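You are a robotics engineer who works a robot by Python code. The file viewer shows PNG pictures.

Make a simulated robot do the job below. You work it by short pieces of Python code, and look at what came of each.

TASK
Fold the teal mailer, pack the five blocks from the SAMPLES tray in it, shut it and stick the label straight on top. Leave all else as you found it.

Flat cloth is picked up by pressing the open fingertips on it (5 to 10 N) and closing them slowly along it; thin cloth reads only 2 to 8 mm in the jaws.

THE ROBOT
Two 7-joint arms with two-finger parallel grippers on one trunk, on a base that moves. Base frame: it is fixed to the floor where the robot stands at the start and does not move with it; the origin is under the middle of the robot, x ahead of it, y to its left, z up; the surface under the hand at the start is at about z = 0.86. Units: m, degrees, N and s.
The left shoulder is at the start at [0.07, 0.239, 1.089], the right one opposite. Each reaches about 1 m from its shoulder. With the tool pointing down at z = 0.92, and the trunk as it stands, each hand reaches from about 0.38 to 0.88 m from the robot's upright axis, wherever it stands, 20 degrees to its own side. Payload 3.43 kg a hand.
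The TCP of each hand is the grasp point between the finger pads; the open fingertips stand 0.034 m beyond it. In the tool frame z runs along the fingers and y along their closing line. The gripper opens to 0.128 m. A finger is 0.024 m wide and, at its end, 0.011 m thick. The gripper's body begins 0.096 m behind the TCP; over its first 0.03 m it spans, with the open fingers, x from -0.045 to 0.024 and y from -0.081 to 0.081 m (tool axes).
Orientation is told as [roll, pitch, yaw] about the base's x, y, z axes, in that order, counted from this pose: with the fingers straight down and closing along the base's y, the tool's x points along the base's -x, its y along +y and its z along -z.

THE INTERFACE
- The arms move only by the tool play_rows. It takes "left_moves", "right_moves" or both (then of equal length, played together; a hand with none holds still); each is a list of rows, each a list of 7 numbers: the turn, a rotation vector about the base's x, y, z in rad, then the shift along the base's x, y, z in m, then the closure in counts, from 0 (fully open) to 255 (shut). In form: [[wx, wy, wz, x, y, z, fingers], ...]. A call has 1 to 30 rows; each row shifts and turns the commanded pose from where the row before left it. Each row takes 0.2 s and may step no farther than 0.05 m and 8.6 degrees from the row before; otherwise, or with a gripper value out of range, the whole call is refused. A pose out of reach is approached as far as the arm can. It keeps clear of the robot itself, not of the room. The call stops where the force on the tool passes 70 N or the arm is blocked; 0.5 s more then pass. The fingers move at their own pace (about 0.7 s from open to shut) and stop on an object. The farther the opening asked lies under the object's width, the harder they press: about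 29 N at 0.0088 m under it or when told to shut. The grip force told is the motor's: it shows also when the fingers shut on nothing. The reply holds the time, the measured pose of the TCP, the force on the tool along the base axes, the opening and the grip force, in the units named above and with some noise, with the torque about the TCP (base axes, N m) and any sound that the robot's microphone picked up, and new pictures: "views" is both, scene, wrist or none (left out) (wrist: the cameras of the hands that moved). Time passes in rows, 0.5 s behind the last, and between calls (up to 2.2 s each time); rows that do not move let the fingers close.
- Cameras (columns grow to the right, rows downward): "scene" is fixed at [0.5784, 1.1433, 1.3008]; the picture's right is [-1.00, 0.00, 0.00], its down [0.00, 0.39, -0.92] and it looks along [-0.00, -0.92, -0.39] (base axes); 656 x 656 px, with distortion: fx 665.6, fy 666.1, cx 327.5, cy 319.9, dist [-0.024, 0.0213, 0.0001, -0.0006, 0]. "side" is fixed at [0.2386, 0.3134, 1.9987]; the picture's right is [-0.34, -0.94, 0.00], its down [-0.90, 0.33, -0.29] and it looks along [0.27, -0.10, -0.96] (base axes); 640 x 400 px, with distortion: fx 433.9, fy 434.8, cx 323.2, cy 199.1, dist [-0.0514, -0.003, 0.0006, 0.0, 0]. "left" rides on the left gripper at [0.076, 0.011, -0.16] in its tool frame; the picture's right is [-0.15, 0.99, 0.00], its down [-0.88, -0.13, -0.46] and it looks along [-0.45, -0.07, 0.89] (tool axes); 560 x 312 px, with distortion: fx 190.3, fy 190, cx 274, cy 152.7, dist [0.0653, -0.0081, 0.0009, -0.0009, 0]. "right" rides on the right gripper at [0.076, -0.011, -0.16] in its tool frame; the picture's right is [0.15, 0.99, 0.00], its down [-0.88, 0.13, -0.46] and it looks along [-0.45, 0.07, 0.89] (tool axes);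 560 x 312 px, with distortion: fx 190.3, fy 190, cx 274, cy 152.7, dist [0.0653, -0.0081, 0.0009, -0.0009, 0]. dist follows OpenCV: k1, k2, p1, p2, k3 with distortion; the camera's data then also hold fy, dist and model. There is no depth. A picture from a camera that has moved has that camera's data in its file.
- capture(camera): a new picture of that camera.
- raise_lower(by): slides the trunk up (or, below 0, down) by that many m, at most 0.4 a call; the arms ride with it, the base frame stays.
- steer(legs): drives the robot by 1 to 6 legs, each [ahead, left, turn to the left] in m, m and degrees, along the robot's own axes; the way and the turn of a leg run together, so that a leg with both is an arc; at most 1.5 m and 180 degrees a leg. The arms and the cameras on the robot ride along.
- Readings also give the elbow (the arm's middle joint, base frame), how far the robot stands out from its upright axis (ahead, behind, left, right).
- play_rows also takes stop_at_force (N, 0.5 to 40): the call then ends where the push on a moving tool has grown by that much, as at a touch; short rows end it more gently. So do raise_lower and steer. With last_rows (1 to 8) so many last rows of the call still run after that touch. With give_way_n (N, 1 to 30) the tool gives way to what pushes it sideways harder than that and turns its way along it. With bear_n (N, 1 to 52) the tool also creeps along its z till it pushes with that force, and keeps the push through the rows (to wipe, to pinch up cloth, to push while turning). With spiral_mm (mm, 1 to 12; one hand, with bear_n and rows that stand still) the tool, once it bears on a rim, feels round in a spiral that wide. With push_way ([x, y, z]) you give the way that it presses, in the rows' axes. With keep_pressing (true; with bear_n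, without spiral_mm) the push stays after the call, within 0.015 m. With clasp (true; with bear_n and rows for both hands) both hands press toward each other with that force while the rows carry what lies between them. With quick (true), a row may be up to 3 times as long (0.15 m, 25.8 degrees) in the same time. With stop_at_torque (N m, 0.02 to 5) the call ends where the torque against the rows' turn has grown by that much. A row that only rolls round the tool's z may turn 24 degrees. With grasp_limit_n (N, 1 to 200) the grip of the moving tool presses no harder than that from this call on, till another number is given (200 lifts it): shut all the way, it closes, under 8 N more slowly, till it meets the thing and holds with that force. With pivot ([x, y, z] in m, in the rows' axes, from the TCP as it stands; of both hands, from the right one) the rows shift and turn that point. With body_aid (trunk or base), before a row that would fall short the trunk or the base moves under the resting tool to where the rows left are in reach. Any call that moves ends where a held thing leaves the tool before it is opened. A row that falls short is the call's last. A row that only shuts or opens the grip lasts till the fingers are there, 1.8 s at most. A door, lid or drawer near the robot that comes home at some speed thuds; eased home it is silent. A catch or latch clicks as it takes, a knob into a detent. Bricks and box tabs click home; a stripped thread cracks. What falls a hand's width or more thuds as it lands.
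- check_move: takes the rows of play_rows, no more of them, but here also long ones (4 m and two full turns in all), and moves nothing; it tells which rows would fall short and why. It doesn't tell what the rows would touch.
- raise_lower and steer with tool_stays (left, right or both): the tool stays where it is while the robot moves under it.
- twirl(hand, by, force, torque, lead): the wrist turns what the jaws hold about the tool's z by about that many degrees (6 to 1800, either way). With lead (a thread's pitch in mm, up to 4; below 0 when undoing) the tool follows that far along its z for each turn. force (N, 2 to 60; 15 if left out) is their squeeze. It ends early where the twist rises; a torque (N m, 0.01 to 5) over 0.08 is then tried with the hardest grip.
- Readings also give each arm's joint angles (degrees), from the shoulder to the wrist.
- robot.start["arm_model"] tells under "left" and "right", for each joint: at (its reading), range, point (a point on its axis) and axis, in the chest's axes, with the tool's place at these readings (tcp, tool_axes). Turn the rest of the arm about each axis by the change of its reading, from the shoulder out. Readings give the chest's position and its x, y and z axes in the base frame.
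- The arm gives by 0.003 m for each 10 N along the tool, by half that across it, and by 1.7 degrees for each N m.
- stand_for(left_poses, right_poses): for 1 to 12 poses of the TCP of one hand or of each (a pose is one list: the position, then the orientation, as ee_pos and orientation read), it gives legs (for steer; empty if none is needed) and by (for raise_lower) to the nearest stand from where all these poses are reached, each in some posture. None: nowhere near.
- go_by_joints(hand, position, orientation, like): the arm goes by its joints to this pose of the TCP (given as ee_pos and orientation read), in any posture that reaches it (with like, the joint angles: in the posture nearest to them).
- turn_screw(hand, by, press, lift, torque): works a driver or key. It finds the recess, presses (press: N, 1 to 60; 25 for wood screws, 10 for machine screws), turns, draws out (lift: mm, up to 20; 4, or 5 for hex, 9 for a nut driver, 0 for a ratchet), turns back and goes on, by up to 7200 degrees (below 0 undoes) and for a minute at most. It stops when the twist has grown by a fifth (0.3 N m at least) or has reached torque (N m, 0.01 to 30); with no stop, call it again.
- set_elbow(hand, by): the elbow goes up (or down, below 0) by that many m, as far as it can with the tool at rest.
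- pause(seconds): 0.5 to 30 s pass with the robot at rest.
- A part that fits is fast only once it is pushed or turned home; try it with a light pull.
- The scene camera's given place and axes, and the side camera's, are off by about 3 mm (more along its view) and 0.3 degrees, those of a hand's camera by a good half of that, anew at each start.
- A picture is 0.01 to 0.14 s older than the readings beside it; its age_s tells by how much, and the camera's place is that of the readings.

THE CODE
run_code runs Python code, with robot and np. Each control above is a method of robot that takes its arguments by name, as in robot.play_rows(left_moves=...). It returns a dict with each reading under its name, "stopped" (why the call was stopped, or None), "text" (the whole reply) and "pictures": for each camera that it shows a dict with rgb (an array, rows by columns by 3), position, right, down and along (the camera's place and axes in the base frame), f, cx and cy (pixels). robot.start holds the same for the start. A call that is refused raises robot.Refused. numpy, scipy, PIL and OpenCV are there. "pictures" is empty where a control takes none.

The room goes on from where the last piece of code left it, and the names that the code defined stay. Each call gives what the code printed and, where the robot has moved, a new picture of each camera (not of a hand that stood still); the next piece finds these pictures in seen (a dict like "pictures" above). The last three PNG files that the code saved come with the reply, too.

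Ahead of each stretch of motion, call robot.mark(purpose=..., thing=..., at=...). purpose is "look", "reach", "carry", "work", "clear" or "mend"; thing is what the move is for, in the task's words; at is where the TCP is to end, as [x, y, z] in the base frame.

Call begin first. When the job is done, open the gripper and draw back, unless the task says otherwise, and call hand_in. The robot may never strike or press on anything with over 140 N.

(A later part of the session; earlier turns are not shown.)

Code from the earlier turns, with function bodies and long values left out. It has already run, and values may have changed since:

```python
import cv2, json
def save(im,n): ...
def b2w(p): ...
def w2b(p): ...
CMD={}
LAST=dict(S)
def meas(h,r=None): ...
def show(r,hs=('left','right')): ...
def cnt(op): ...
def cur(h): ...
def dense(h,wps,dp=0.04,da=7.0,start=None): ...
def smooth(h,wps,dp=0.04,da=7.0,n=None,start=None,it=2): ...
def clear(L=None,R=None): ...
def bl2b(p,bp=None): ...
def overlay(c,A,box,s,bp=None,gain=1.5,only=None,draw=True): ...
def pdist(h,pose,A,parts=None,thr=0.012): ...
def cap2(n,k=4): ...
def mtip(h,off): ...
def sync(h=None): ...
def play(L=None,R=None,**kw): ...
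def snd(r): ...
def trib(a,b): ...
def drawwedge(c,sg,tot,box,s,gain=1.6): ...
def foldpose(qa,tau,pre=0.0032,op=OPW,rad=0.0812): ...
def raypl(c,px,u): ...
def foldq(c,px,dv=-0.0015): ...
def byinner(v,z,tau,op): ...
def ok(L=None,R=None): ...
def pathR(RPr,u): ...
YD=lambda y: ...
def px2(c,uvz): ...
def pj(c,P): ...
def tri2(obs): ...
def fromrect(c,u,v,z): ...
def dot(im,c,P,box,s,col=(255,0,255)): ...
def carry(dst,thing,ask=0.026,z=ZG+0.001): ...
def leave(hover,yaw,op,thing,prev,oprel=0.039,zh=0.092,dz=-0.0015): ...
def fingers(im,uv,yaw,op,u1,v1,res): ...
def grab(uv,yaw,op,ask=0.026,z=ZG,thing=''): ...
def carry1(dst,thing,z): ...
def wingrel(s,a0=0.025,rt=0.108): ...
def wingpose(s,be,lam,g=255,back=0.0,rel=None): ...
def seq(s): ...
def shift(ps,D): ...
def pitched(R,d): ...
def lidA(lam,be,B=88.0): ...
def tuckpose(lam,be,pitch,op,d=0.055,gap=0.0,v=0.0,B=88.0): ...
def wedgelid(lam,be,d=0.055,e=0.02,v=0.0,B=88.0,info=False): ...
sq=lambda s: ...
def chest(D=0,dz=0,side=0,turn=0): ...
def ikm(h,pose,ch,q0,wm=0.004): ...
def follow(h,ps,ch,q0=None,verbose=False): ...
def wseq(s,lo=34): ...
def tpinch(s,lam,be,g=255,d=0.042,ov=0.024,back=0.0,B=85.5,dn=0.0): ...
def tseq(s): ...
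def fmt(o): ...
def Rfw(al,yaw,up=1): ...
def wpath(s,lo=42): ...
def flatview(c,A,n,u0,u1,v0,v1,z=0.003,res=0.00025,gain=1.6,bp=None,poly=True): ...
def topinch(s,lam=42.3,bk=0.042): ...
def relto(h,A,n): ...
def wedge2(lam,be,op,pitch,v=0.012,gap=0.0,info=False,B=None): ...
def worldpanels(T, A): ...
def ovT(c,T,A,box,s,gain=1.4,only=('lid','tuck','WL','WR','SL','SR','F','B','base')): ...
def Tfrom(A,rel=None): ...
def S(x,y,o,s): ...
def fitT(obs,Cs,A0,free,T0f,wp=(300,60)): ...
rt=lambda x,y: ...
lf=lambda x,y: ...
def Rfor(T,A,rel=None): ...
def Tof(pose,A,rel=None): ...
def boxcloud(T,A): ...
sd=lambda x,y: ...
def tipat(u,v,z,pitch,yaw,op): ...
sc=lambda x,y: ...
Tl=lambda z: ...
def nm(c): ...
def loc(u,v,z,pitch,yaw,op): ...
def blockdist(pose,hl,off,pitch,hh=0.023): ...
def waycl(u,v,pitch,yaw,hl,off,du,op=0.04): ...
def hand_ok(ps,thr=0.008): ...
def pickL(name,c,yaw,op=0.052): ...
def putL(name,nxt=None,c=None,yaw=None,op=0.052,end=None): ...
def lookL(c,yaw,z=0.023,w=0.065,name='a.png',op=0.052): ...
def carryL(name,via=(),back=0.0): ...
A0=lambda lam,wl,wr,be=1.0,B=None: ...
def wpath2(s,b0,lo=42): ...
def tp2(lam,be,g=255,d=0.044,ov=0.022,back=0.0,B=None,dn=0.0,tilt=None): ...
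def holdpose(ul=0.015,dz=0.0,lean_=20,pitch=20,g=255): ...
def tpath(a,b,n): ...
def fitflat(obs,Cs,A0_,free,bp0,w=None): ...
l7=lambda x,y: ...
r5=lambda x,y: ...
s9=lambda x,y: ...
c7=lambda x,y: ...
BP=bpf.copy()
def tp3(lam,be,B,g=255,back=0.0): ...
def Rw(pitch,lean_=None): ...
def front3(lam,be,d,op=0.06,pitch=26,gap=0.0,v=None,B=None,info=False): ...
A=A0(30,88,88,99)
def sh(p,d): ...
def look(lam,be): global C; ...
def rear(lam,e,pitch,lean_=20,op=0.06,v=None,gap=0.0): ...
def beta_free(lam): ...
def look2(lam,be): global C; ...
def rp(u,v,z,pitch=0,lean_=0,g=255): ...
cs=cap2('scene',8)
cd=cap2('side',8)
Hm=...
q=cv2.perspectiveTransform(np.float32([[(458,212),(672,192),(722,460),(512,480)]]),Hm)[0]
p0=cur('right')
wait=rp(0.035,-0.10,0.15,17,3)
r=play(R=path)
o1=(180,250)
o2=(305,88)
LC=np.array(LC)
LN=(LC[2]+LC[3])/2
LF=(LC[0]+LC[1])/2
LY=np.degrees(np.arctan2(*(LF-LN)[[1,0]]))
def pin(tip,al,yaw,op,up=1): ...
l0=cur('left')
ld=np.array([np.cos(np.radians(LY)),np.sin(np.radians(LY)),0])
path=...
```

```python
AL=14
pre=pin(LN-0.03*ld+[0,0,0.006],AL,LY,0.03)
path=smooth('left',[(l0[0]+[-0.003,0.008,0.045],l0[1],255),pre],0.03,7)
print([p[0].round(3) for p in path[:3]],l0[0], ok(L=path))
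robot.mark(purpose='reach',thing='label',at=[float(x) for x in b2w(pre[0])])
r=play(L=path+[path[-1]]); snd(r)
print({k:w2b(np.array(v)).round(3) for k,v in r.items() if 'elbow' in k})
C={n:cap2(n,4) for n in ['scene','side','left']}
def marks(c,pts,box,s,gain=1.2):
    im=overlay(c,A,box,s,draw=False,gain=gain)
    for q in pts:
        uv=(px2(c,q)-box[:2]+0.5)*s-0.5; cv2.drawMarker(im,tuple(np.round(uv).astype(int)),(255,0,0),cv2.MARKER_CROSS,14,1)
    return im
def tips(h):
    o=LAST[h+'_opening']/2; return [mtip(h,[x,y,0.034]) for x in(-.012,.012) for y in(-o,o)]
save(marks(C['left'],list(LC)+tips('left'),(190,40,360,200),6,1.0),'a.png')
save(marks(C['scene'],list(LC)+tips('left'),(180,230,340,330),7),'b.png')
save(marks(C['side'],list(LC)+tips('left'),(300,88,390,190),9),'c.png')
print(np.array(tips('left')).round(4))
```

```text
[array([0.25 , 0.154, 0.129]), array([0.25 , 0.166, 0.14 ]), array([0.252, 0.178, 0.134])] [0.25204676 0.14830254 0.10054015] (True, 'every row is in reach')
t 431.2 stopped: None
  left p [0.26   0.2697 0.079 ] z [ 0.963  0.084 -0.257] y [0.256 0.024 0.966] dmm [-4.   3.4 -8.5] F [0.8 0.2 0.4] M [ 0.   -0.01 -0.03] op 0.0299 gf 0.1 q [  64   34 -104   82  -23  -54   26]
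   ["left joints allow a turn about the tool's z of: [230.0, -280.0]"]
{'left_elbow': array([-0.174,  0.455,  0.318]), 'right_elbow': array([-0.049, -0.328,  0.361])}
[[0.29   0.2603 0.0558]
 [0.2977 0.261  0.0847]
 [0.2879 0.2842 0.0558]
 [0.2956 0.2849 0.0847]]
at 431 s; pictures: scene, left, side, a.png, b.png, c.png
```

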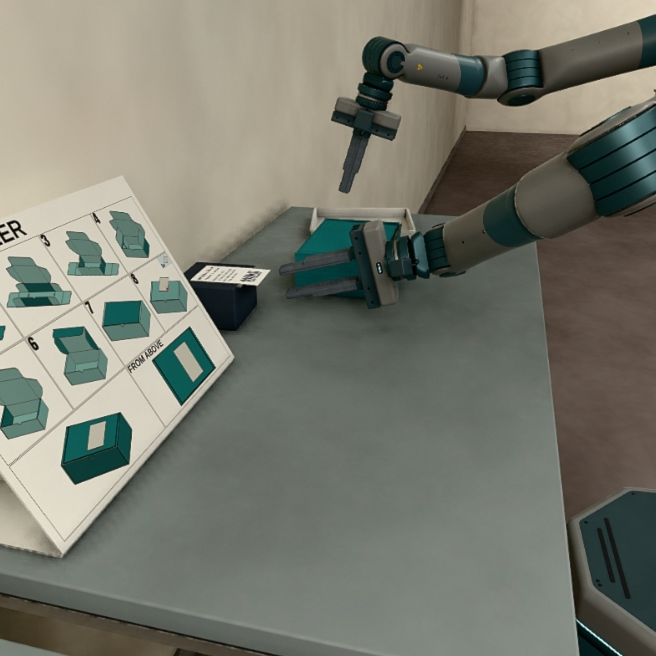

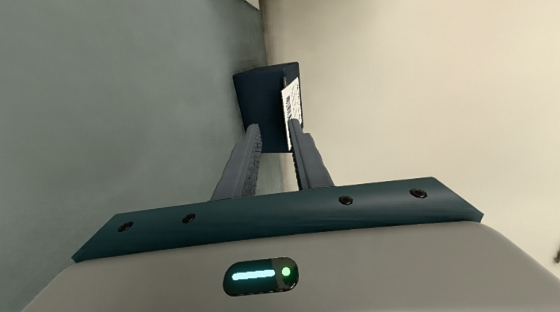

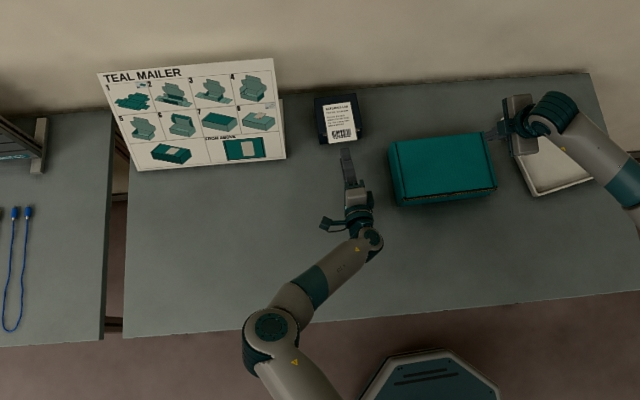

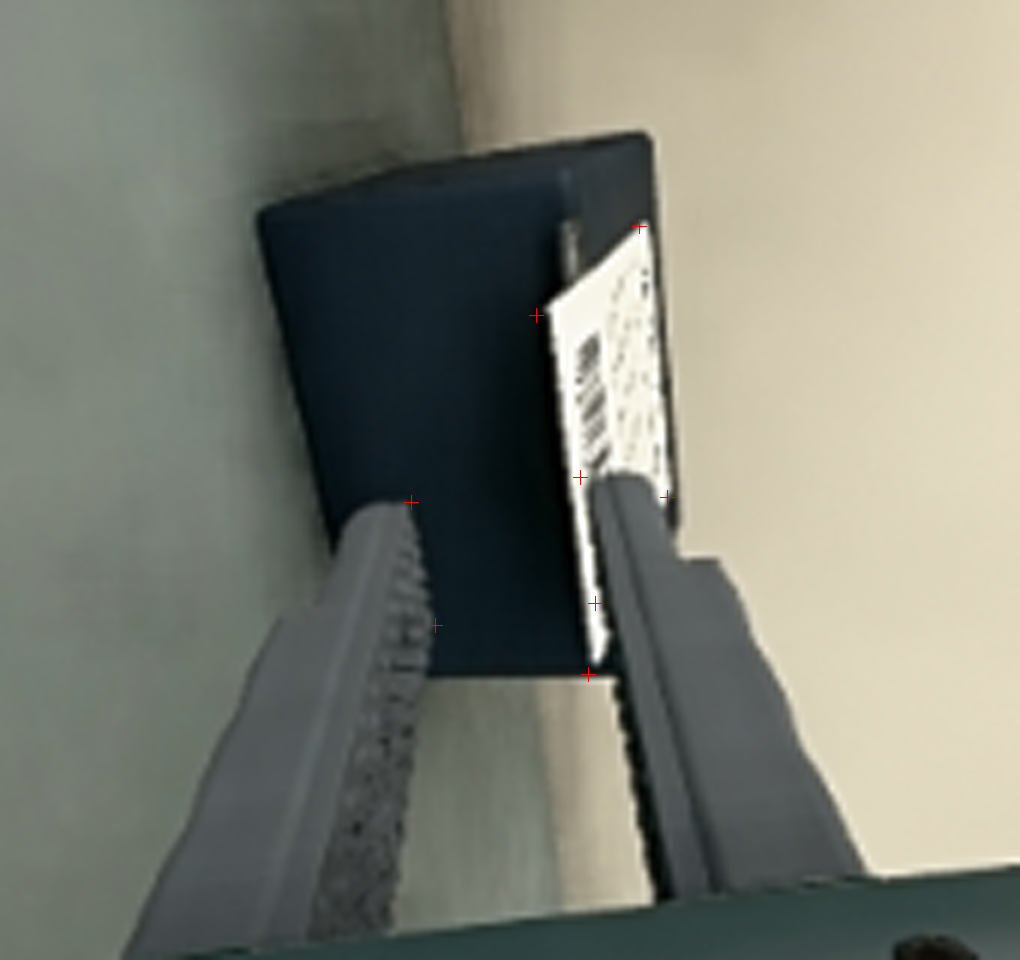

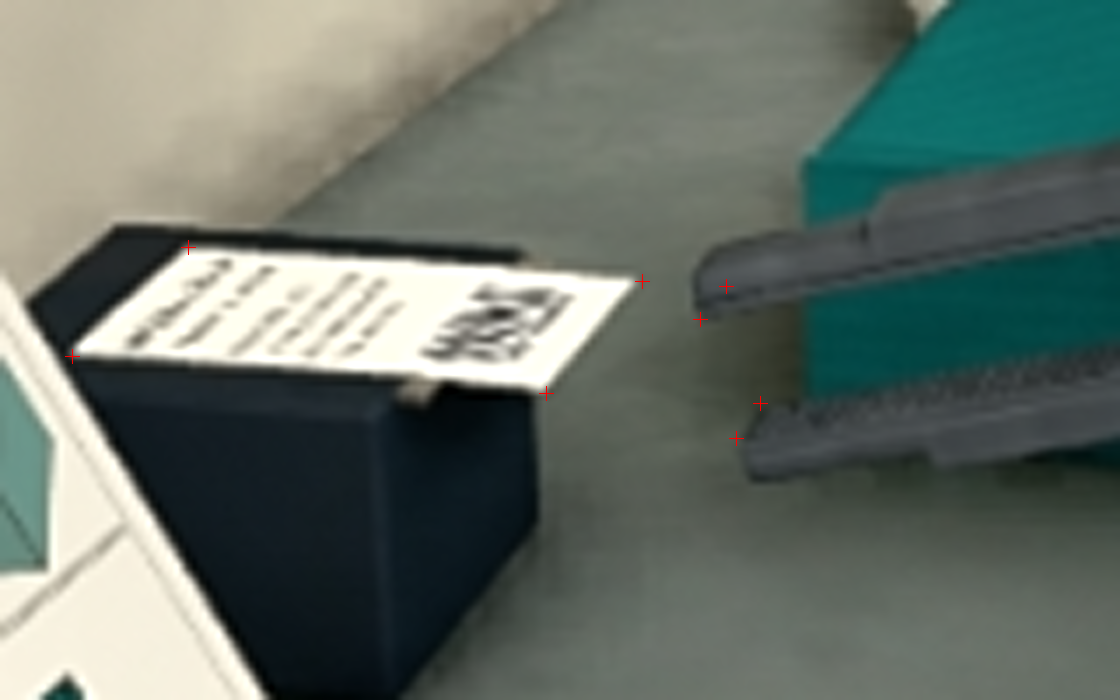

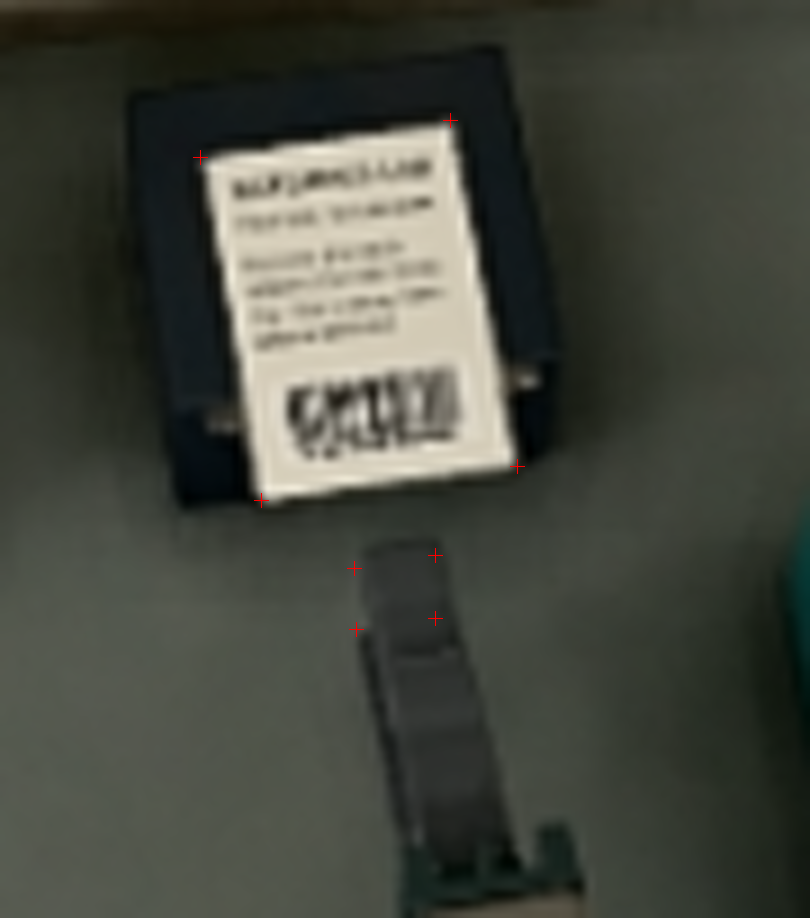

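```python
CMD['left']=meas('left')
tipG=LN+0.015*ld; tipG[2]=0.0750
gr=pin(tipG,AL,LY,0.02)
mid=pin(tipG-0.025*ld+[0,0,0.001],AL,LY,0.024)
path=dense('left',[mid,gr],0.014,7)
robot.mark(purpose='reach',thing='label',at=[float(x) for x in b2w(gr[0])])
r=play(L=path+[path[-1]],stop_at_force=6); snd(r)
C={n:cap2(n,4) for n in ['scene','side','left']}
save(marks(C['left'],list(LC)+tips('left'),(190,30,360,190),6,1.0),'a.png')
save(marks(C['scene'],list(LC)+tips('left'),(180,230,340,330),7),'b.png')
save(marks(C['side'],list(LC)+tips('left'),(300,88,390,190),9),'c.png')
print(np.array(tips('left')).round(4),mtip('left',[0,0,0.034]).round(4),tipG)
```

```text
t 433.7 stopped: None
  left p [0.3089 0.2693 0.0828] z [ 0.967  0.08  -0.242] y [0.241 0.016 0.97 ] dmm [ 0.1 -0.8 -0.4] F [-0.2  0.3  0.5] M [ 0.01 -0.02  0.02] op 0.0203 gf 0.2 q [  64   30 -102   71  -24  -47   27]
   ["left joints allow a turn about the tool's z of: [230.0, -300.0]"]
[[0.3403 0.2599 0.0647]
 [0.3452 0.2602 0.0844]
 [0.3384 0.2838 0.0648]
 [0.3433 0.2842 0.0845]] [0.3418 0.272  0.0746] [0.34174769 0.27285159 0.075     ]
at 434 s; pictures: scene, left, side, a.png, b.png, c.png
```

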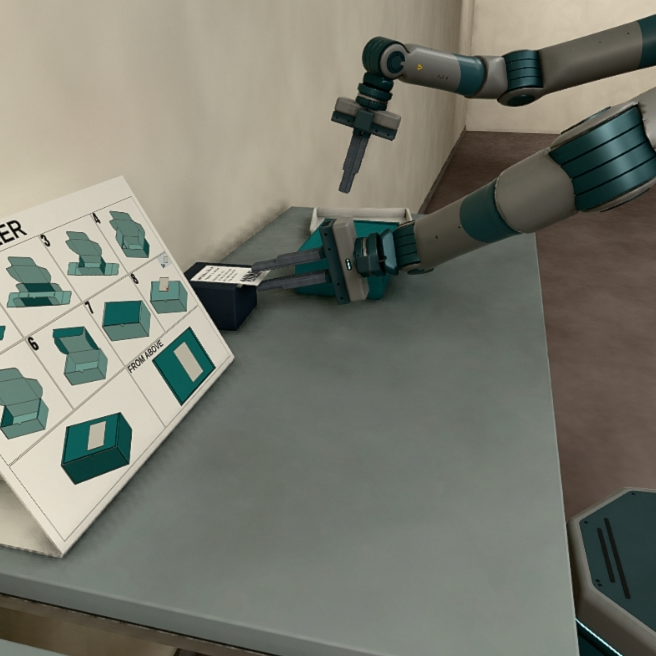

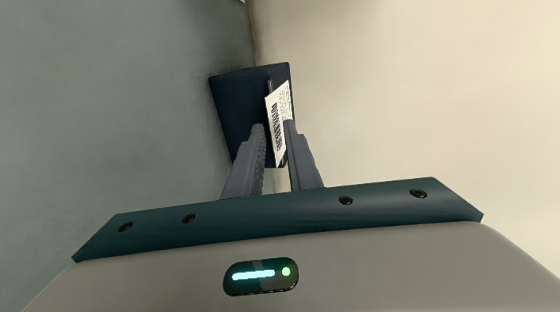

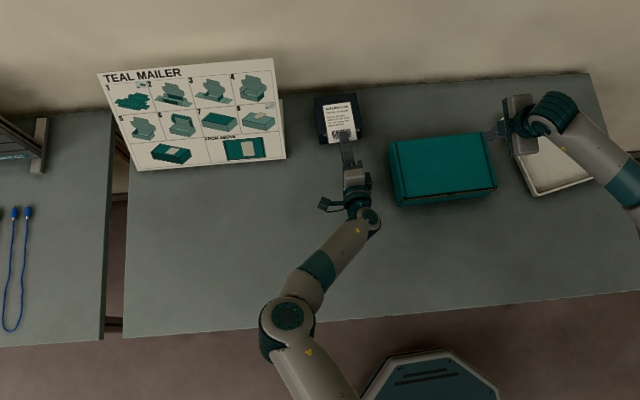

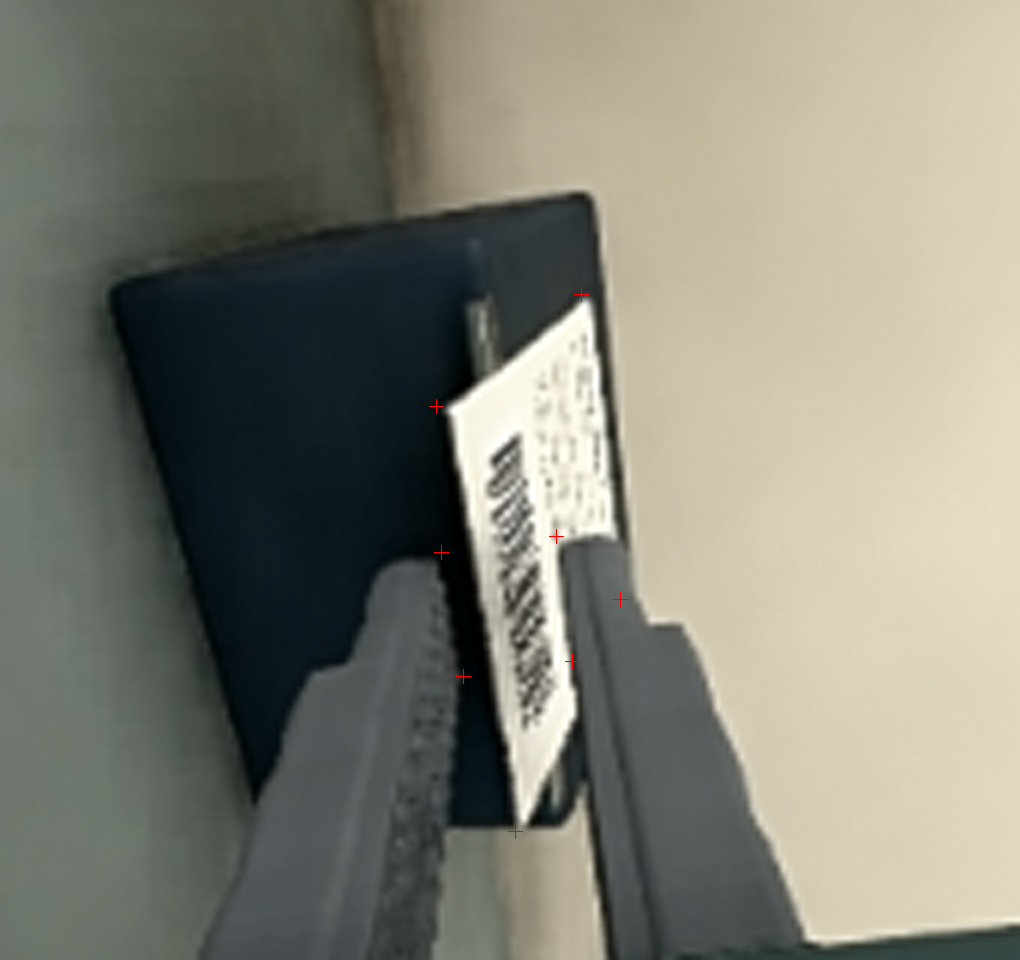

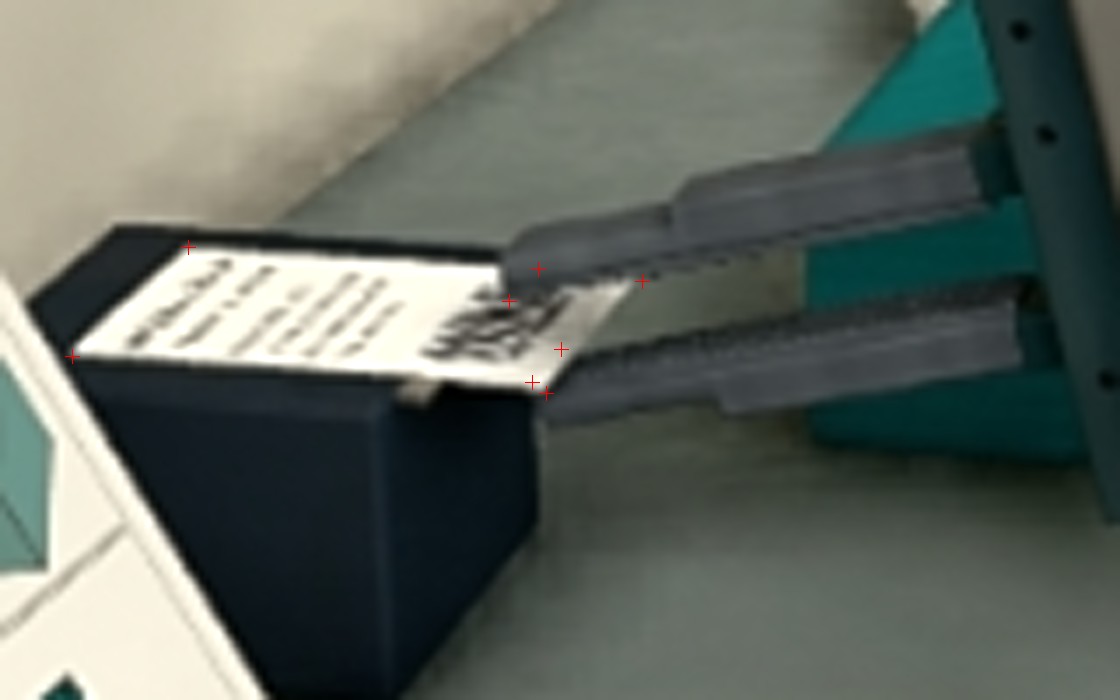

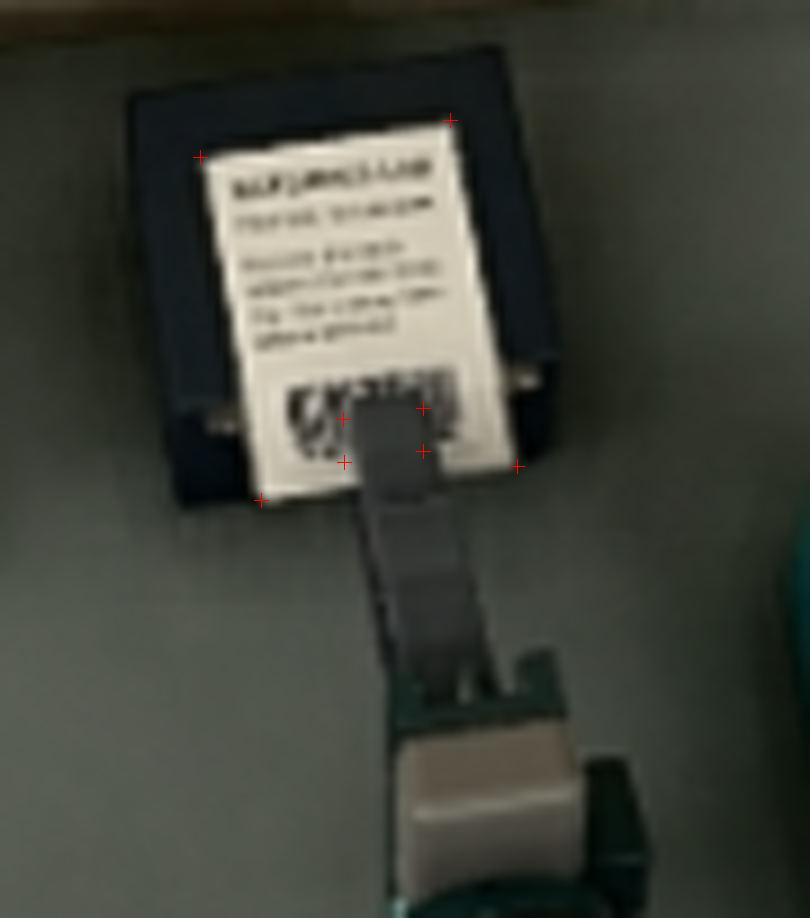

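```python
g=cur('left')
robot.mark(purpose='reach',thing='label',at=[float(x) for x in b2w(g[0])])
r=play(L=[(g[0],g[1],255)],grasp_limit_n=25); snd(r)
def lab(sb=(180,230,340,330),db=(300,88,390,190),ss=7,ds=9,pts=[]):
    global C
    C={n:cap2(n,4) for n in ['scene','side','left']}
    save(marks(C['left'],pts,(190,30,360,190),6,1.0),'a.png')
    save(marks(C['scene'],pts,sb,ss),'b.png')
    save(marks(C['side'],pts,db,ds),'c.png')
lab(pts=list(LC))
```

```text
t 434.4 stopped: None
  left p [0.3105 0.2691 0.0865] z [ 0.971  0.084 -0.225] y [0.224 0.016 0.974] dmm [ 1.7 -1.   3.3] F [-0.  -1.   8.3] M [ 0.1  -0.45  0.25] op 0.0003 gf 24.6 q [  65   29 -102   71  -24  -48   28]
   ["left joints allow a turn about the tool's z of: [230.0, -300.0]"]
at 434 s; pictures: scene, left, side, a.png, b.png, c.png
```

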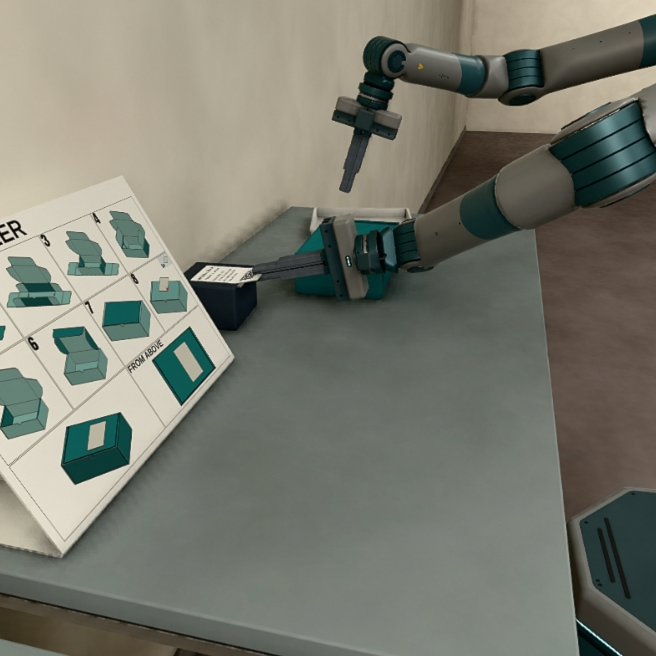

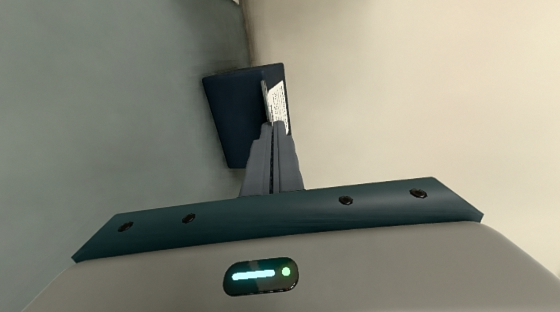

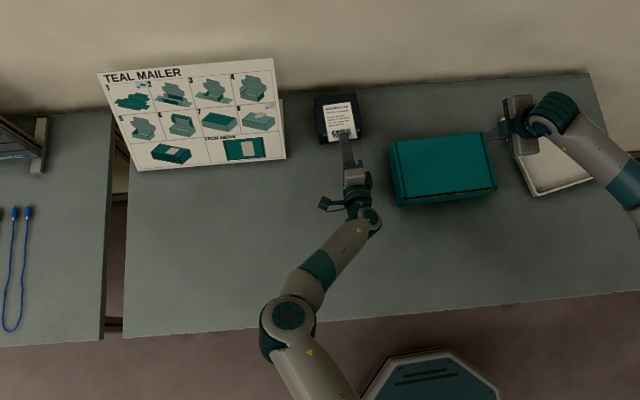

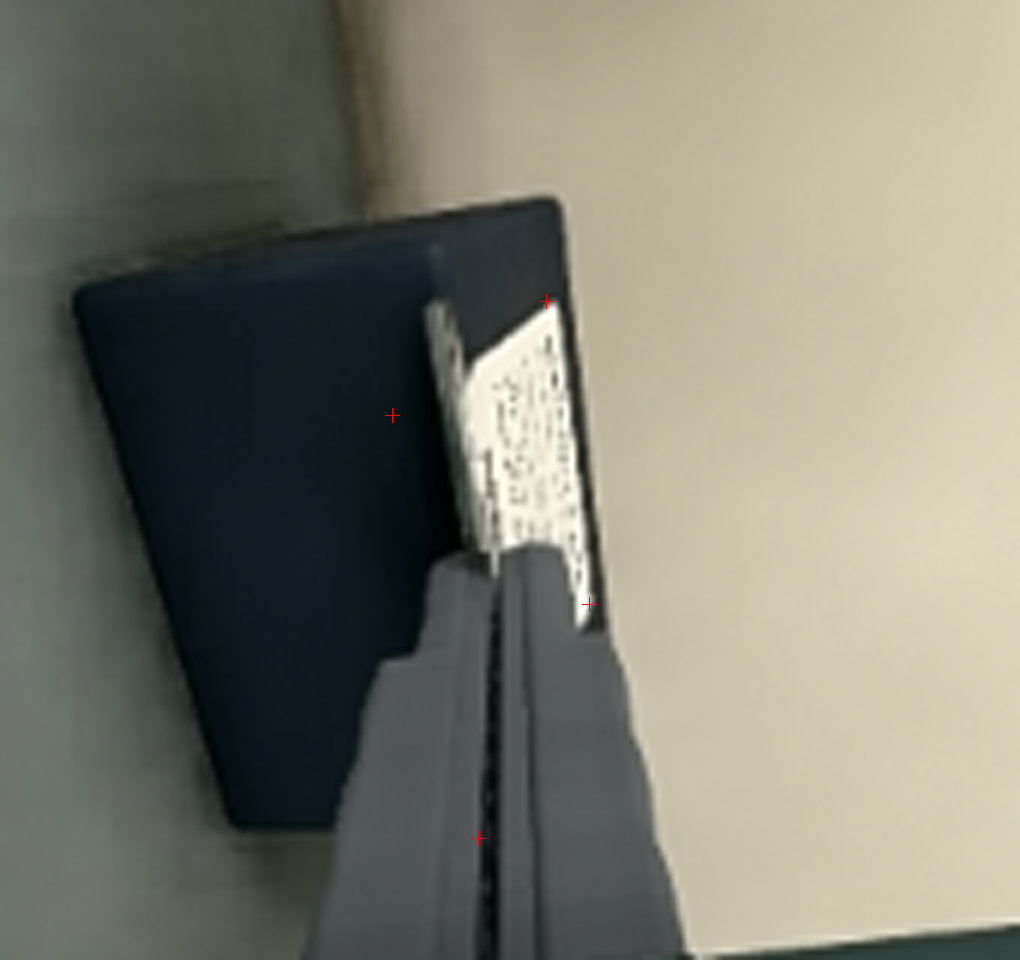

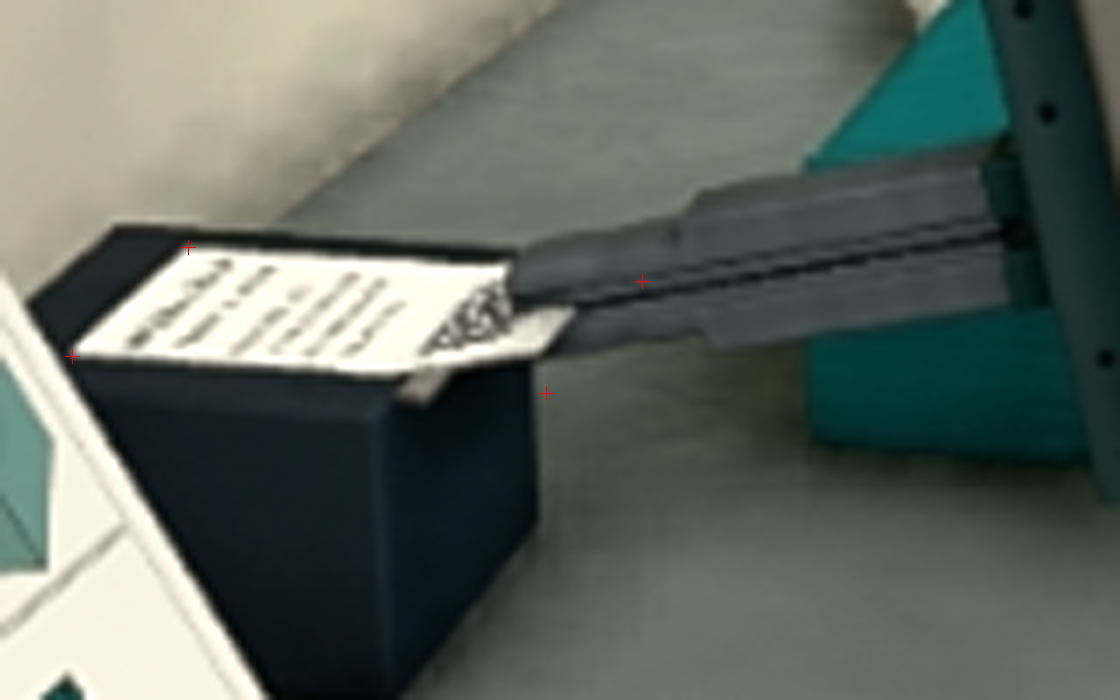

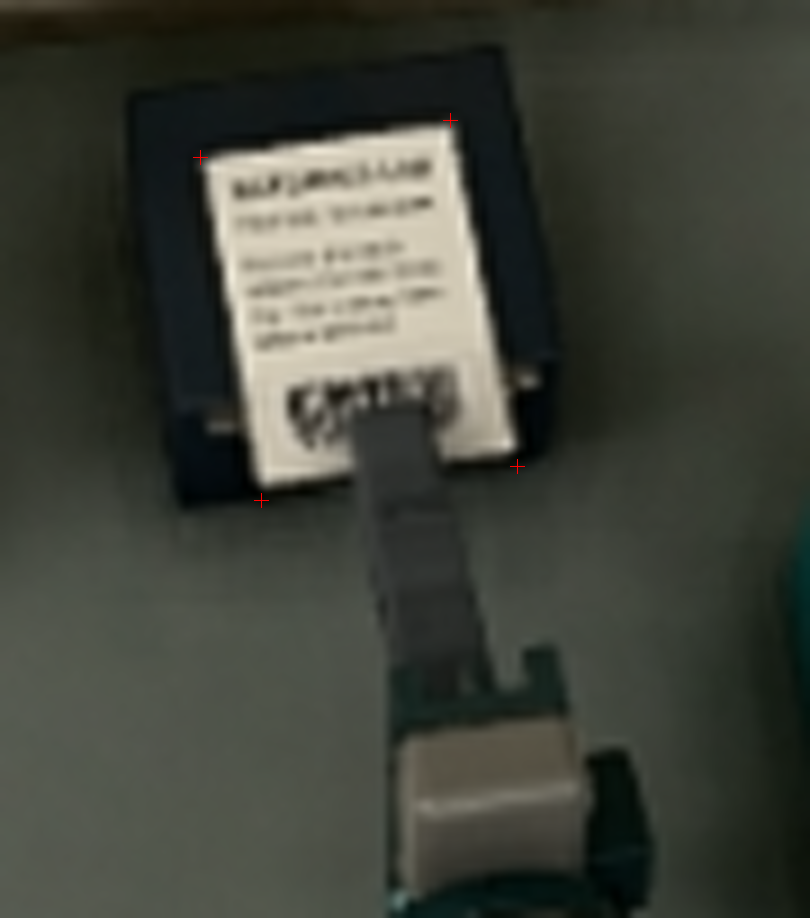

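```python
g=cur('left')
p1=(g[0]+[0,0,0.02]+0.001*ld,g[1],255); p2=(g[0]+[0,0,0.05]+0.004*ld,g[1],255)
path=dense('left',[p1,p2],0.008,7)
robot.mark(purpose='work',thing='label',at=[float(x) for x in b2w(p2[0])])
r=play(L=path,stop_at_force=20); snd(r)
lab(sb=(180,210,340,330),pts=list(LC))
```

```text
t 437.1 stopped: None
  left p [0.3122 0.2686 0.1302] z [ 0.967  0.081 -0.24 ] y [0.239 0.02  0.971] dmm [-0.7 -1.9 -3. ] F [-0.1  0.2 -0.8] M [ 0.02 -0.01  0.01] op 0.0003 gf 25.0 q [  70   32 -103   77  -18  -49   23]
   ["left joints allow a turn about the tool's z of: [230.0, -290.0]"]
at 437 s; pictures: scene, left, side, a.png, b.png, c.png
```

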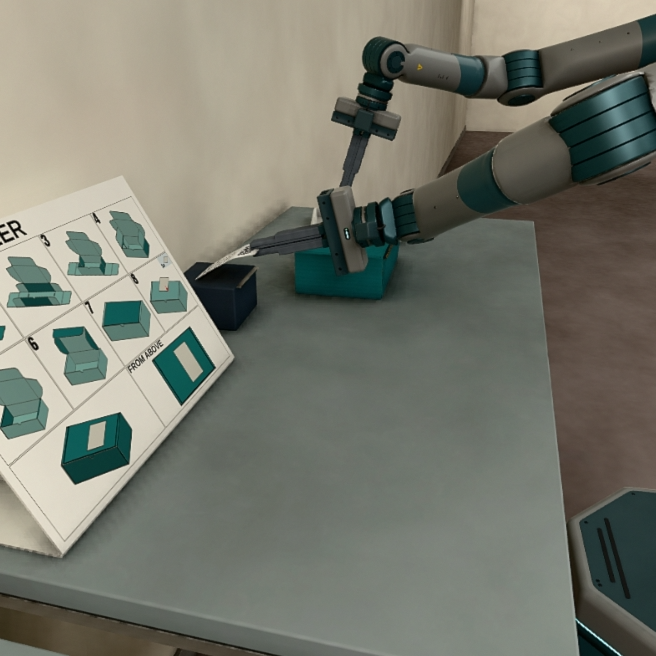

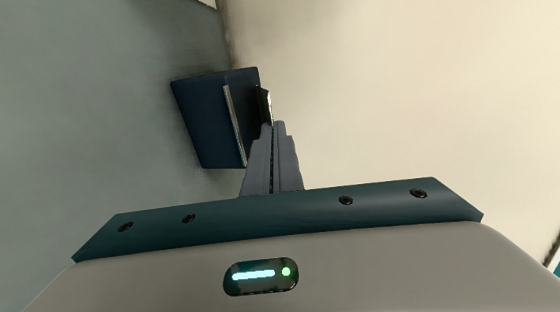

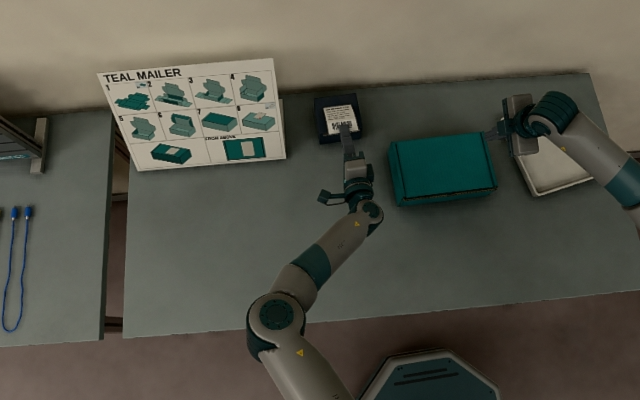

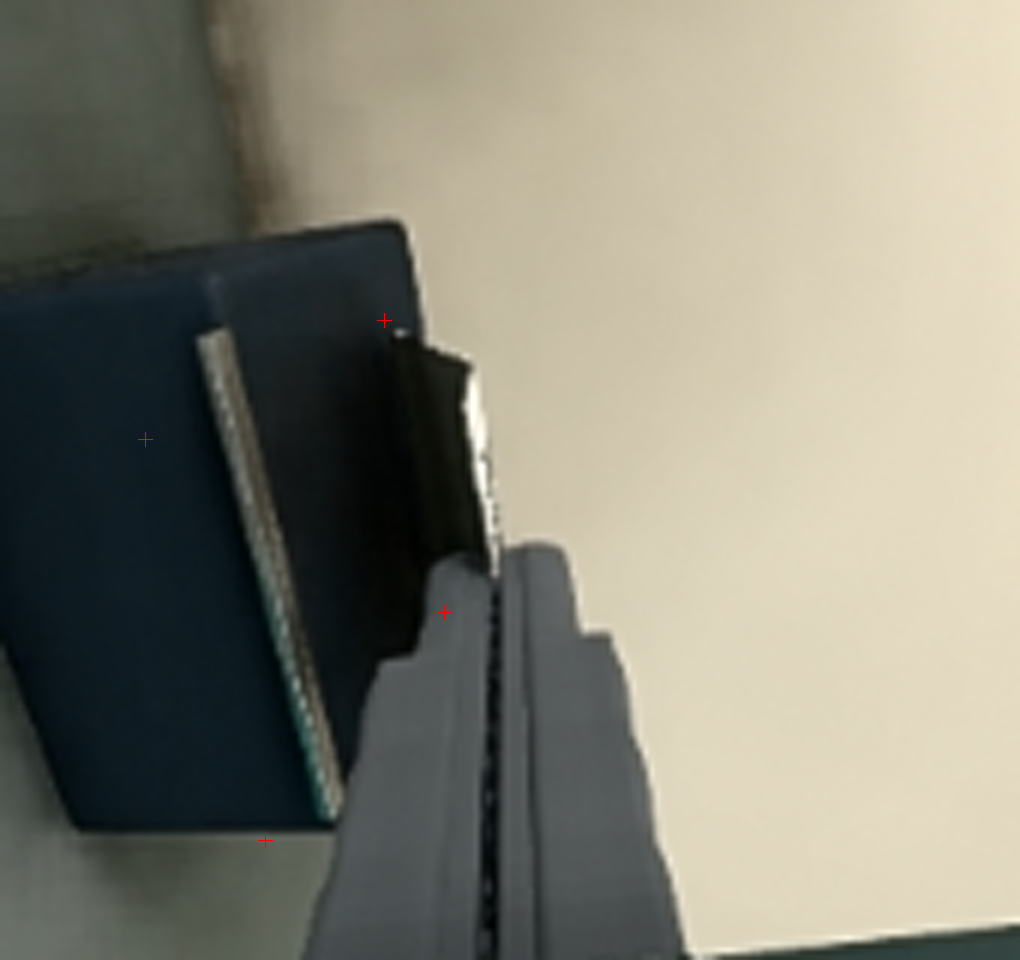

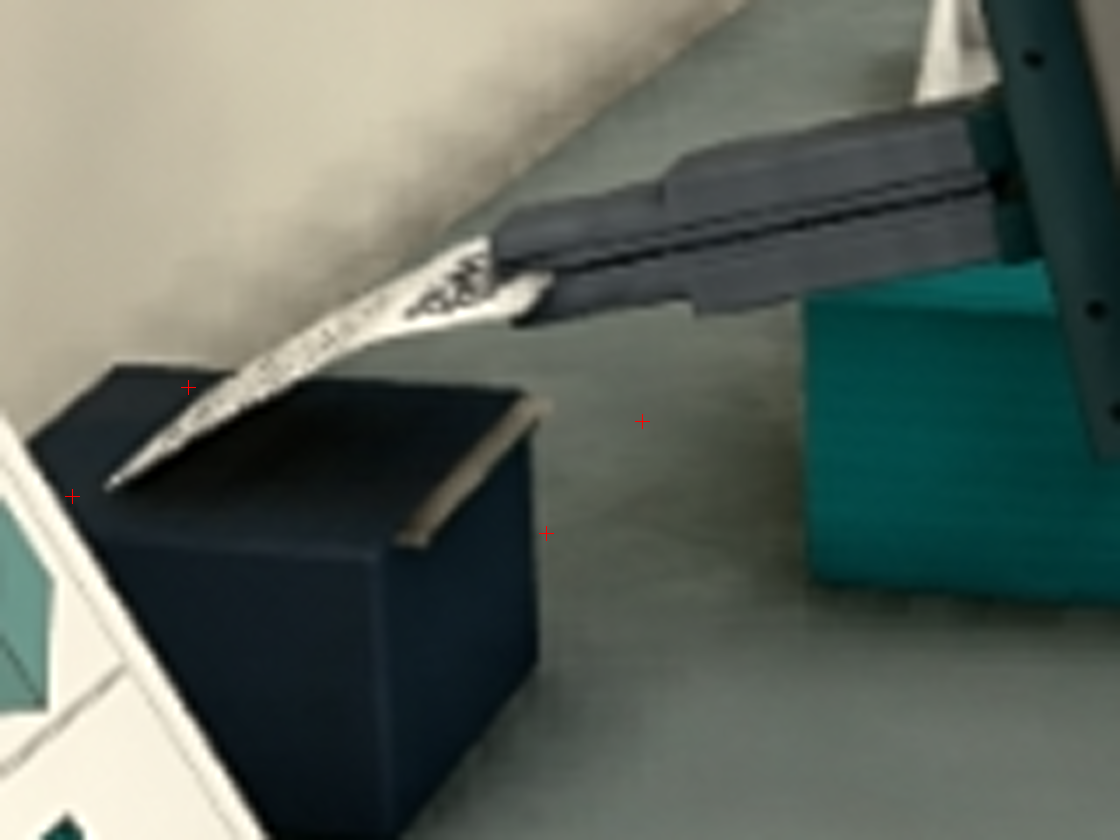

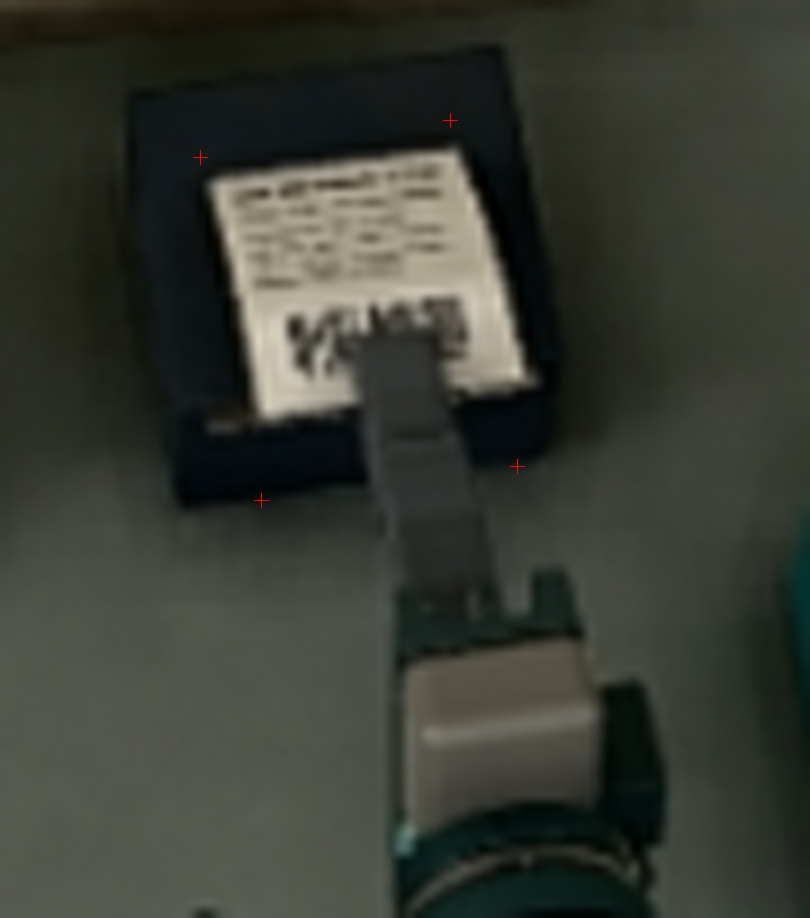

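```python
CMD['left']=meas('left'); g=cur('left')
w1=(g[0]+[-0.012,-0.005,0.035],g[1],255)
w2=pin([0.265,0.215,0.168],AL,BP[2]+0.7,0)
path=smooth('left',[w1,w2],0.022,7)
print(ok(L=path))
robot.mark(purpose='carry',thing='label',at=[float(x) for x in b2w(w2[0])])
r=play(L=path); snd(r)
lab(sb=(200,170,360,310),db=(320,100,420,200),pts=[mtip('left',[0,0,0.034])])
```

```text
(True, 'every row is in reach')
t 438.8 stopped: None
  left p [0.233  0.2128 0.1787] z [ 0.967  0.068 -0.245] y [0.245 0.017 0.969] dmm [ 0.9 -0.1  2.5] F [-0.4  0.3  0.2] M [ 0.01  0.01 -0.01] op 0.0003 gf 25.3 q [  72   36 -104  100  -13  -66   17]
   ["left joints allow a turn about the tool's z of: [220.0, -260.0]"]
at 439 s; pictures: scene, left, side, a.png, b.png, c.png
```

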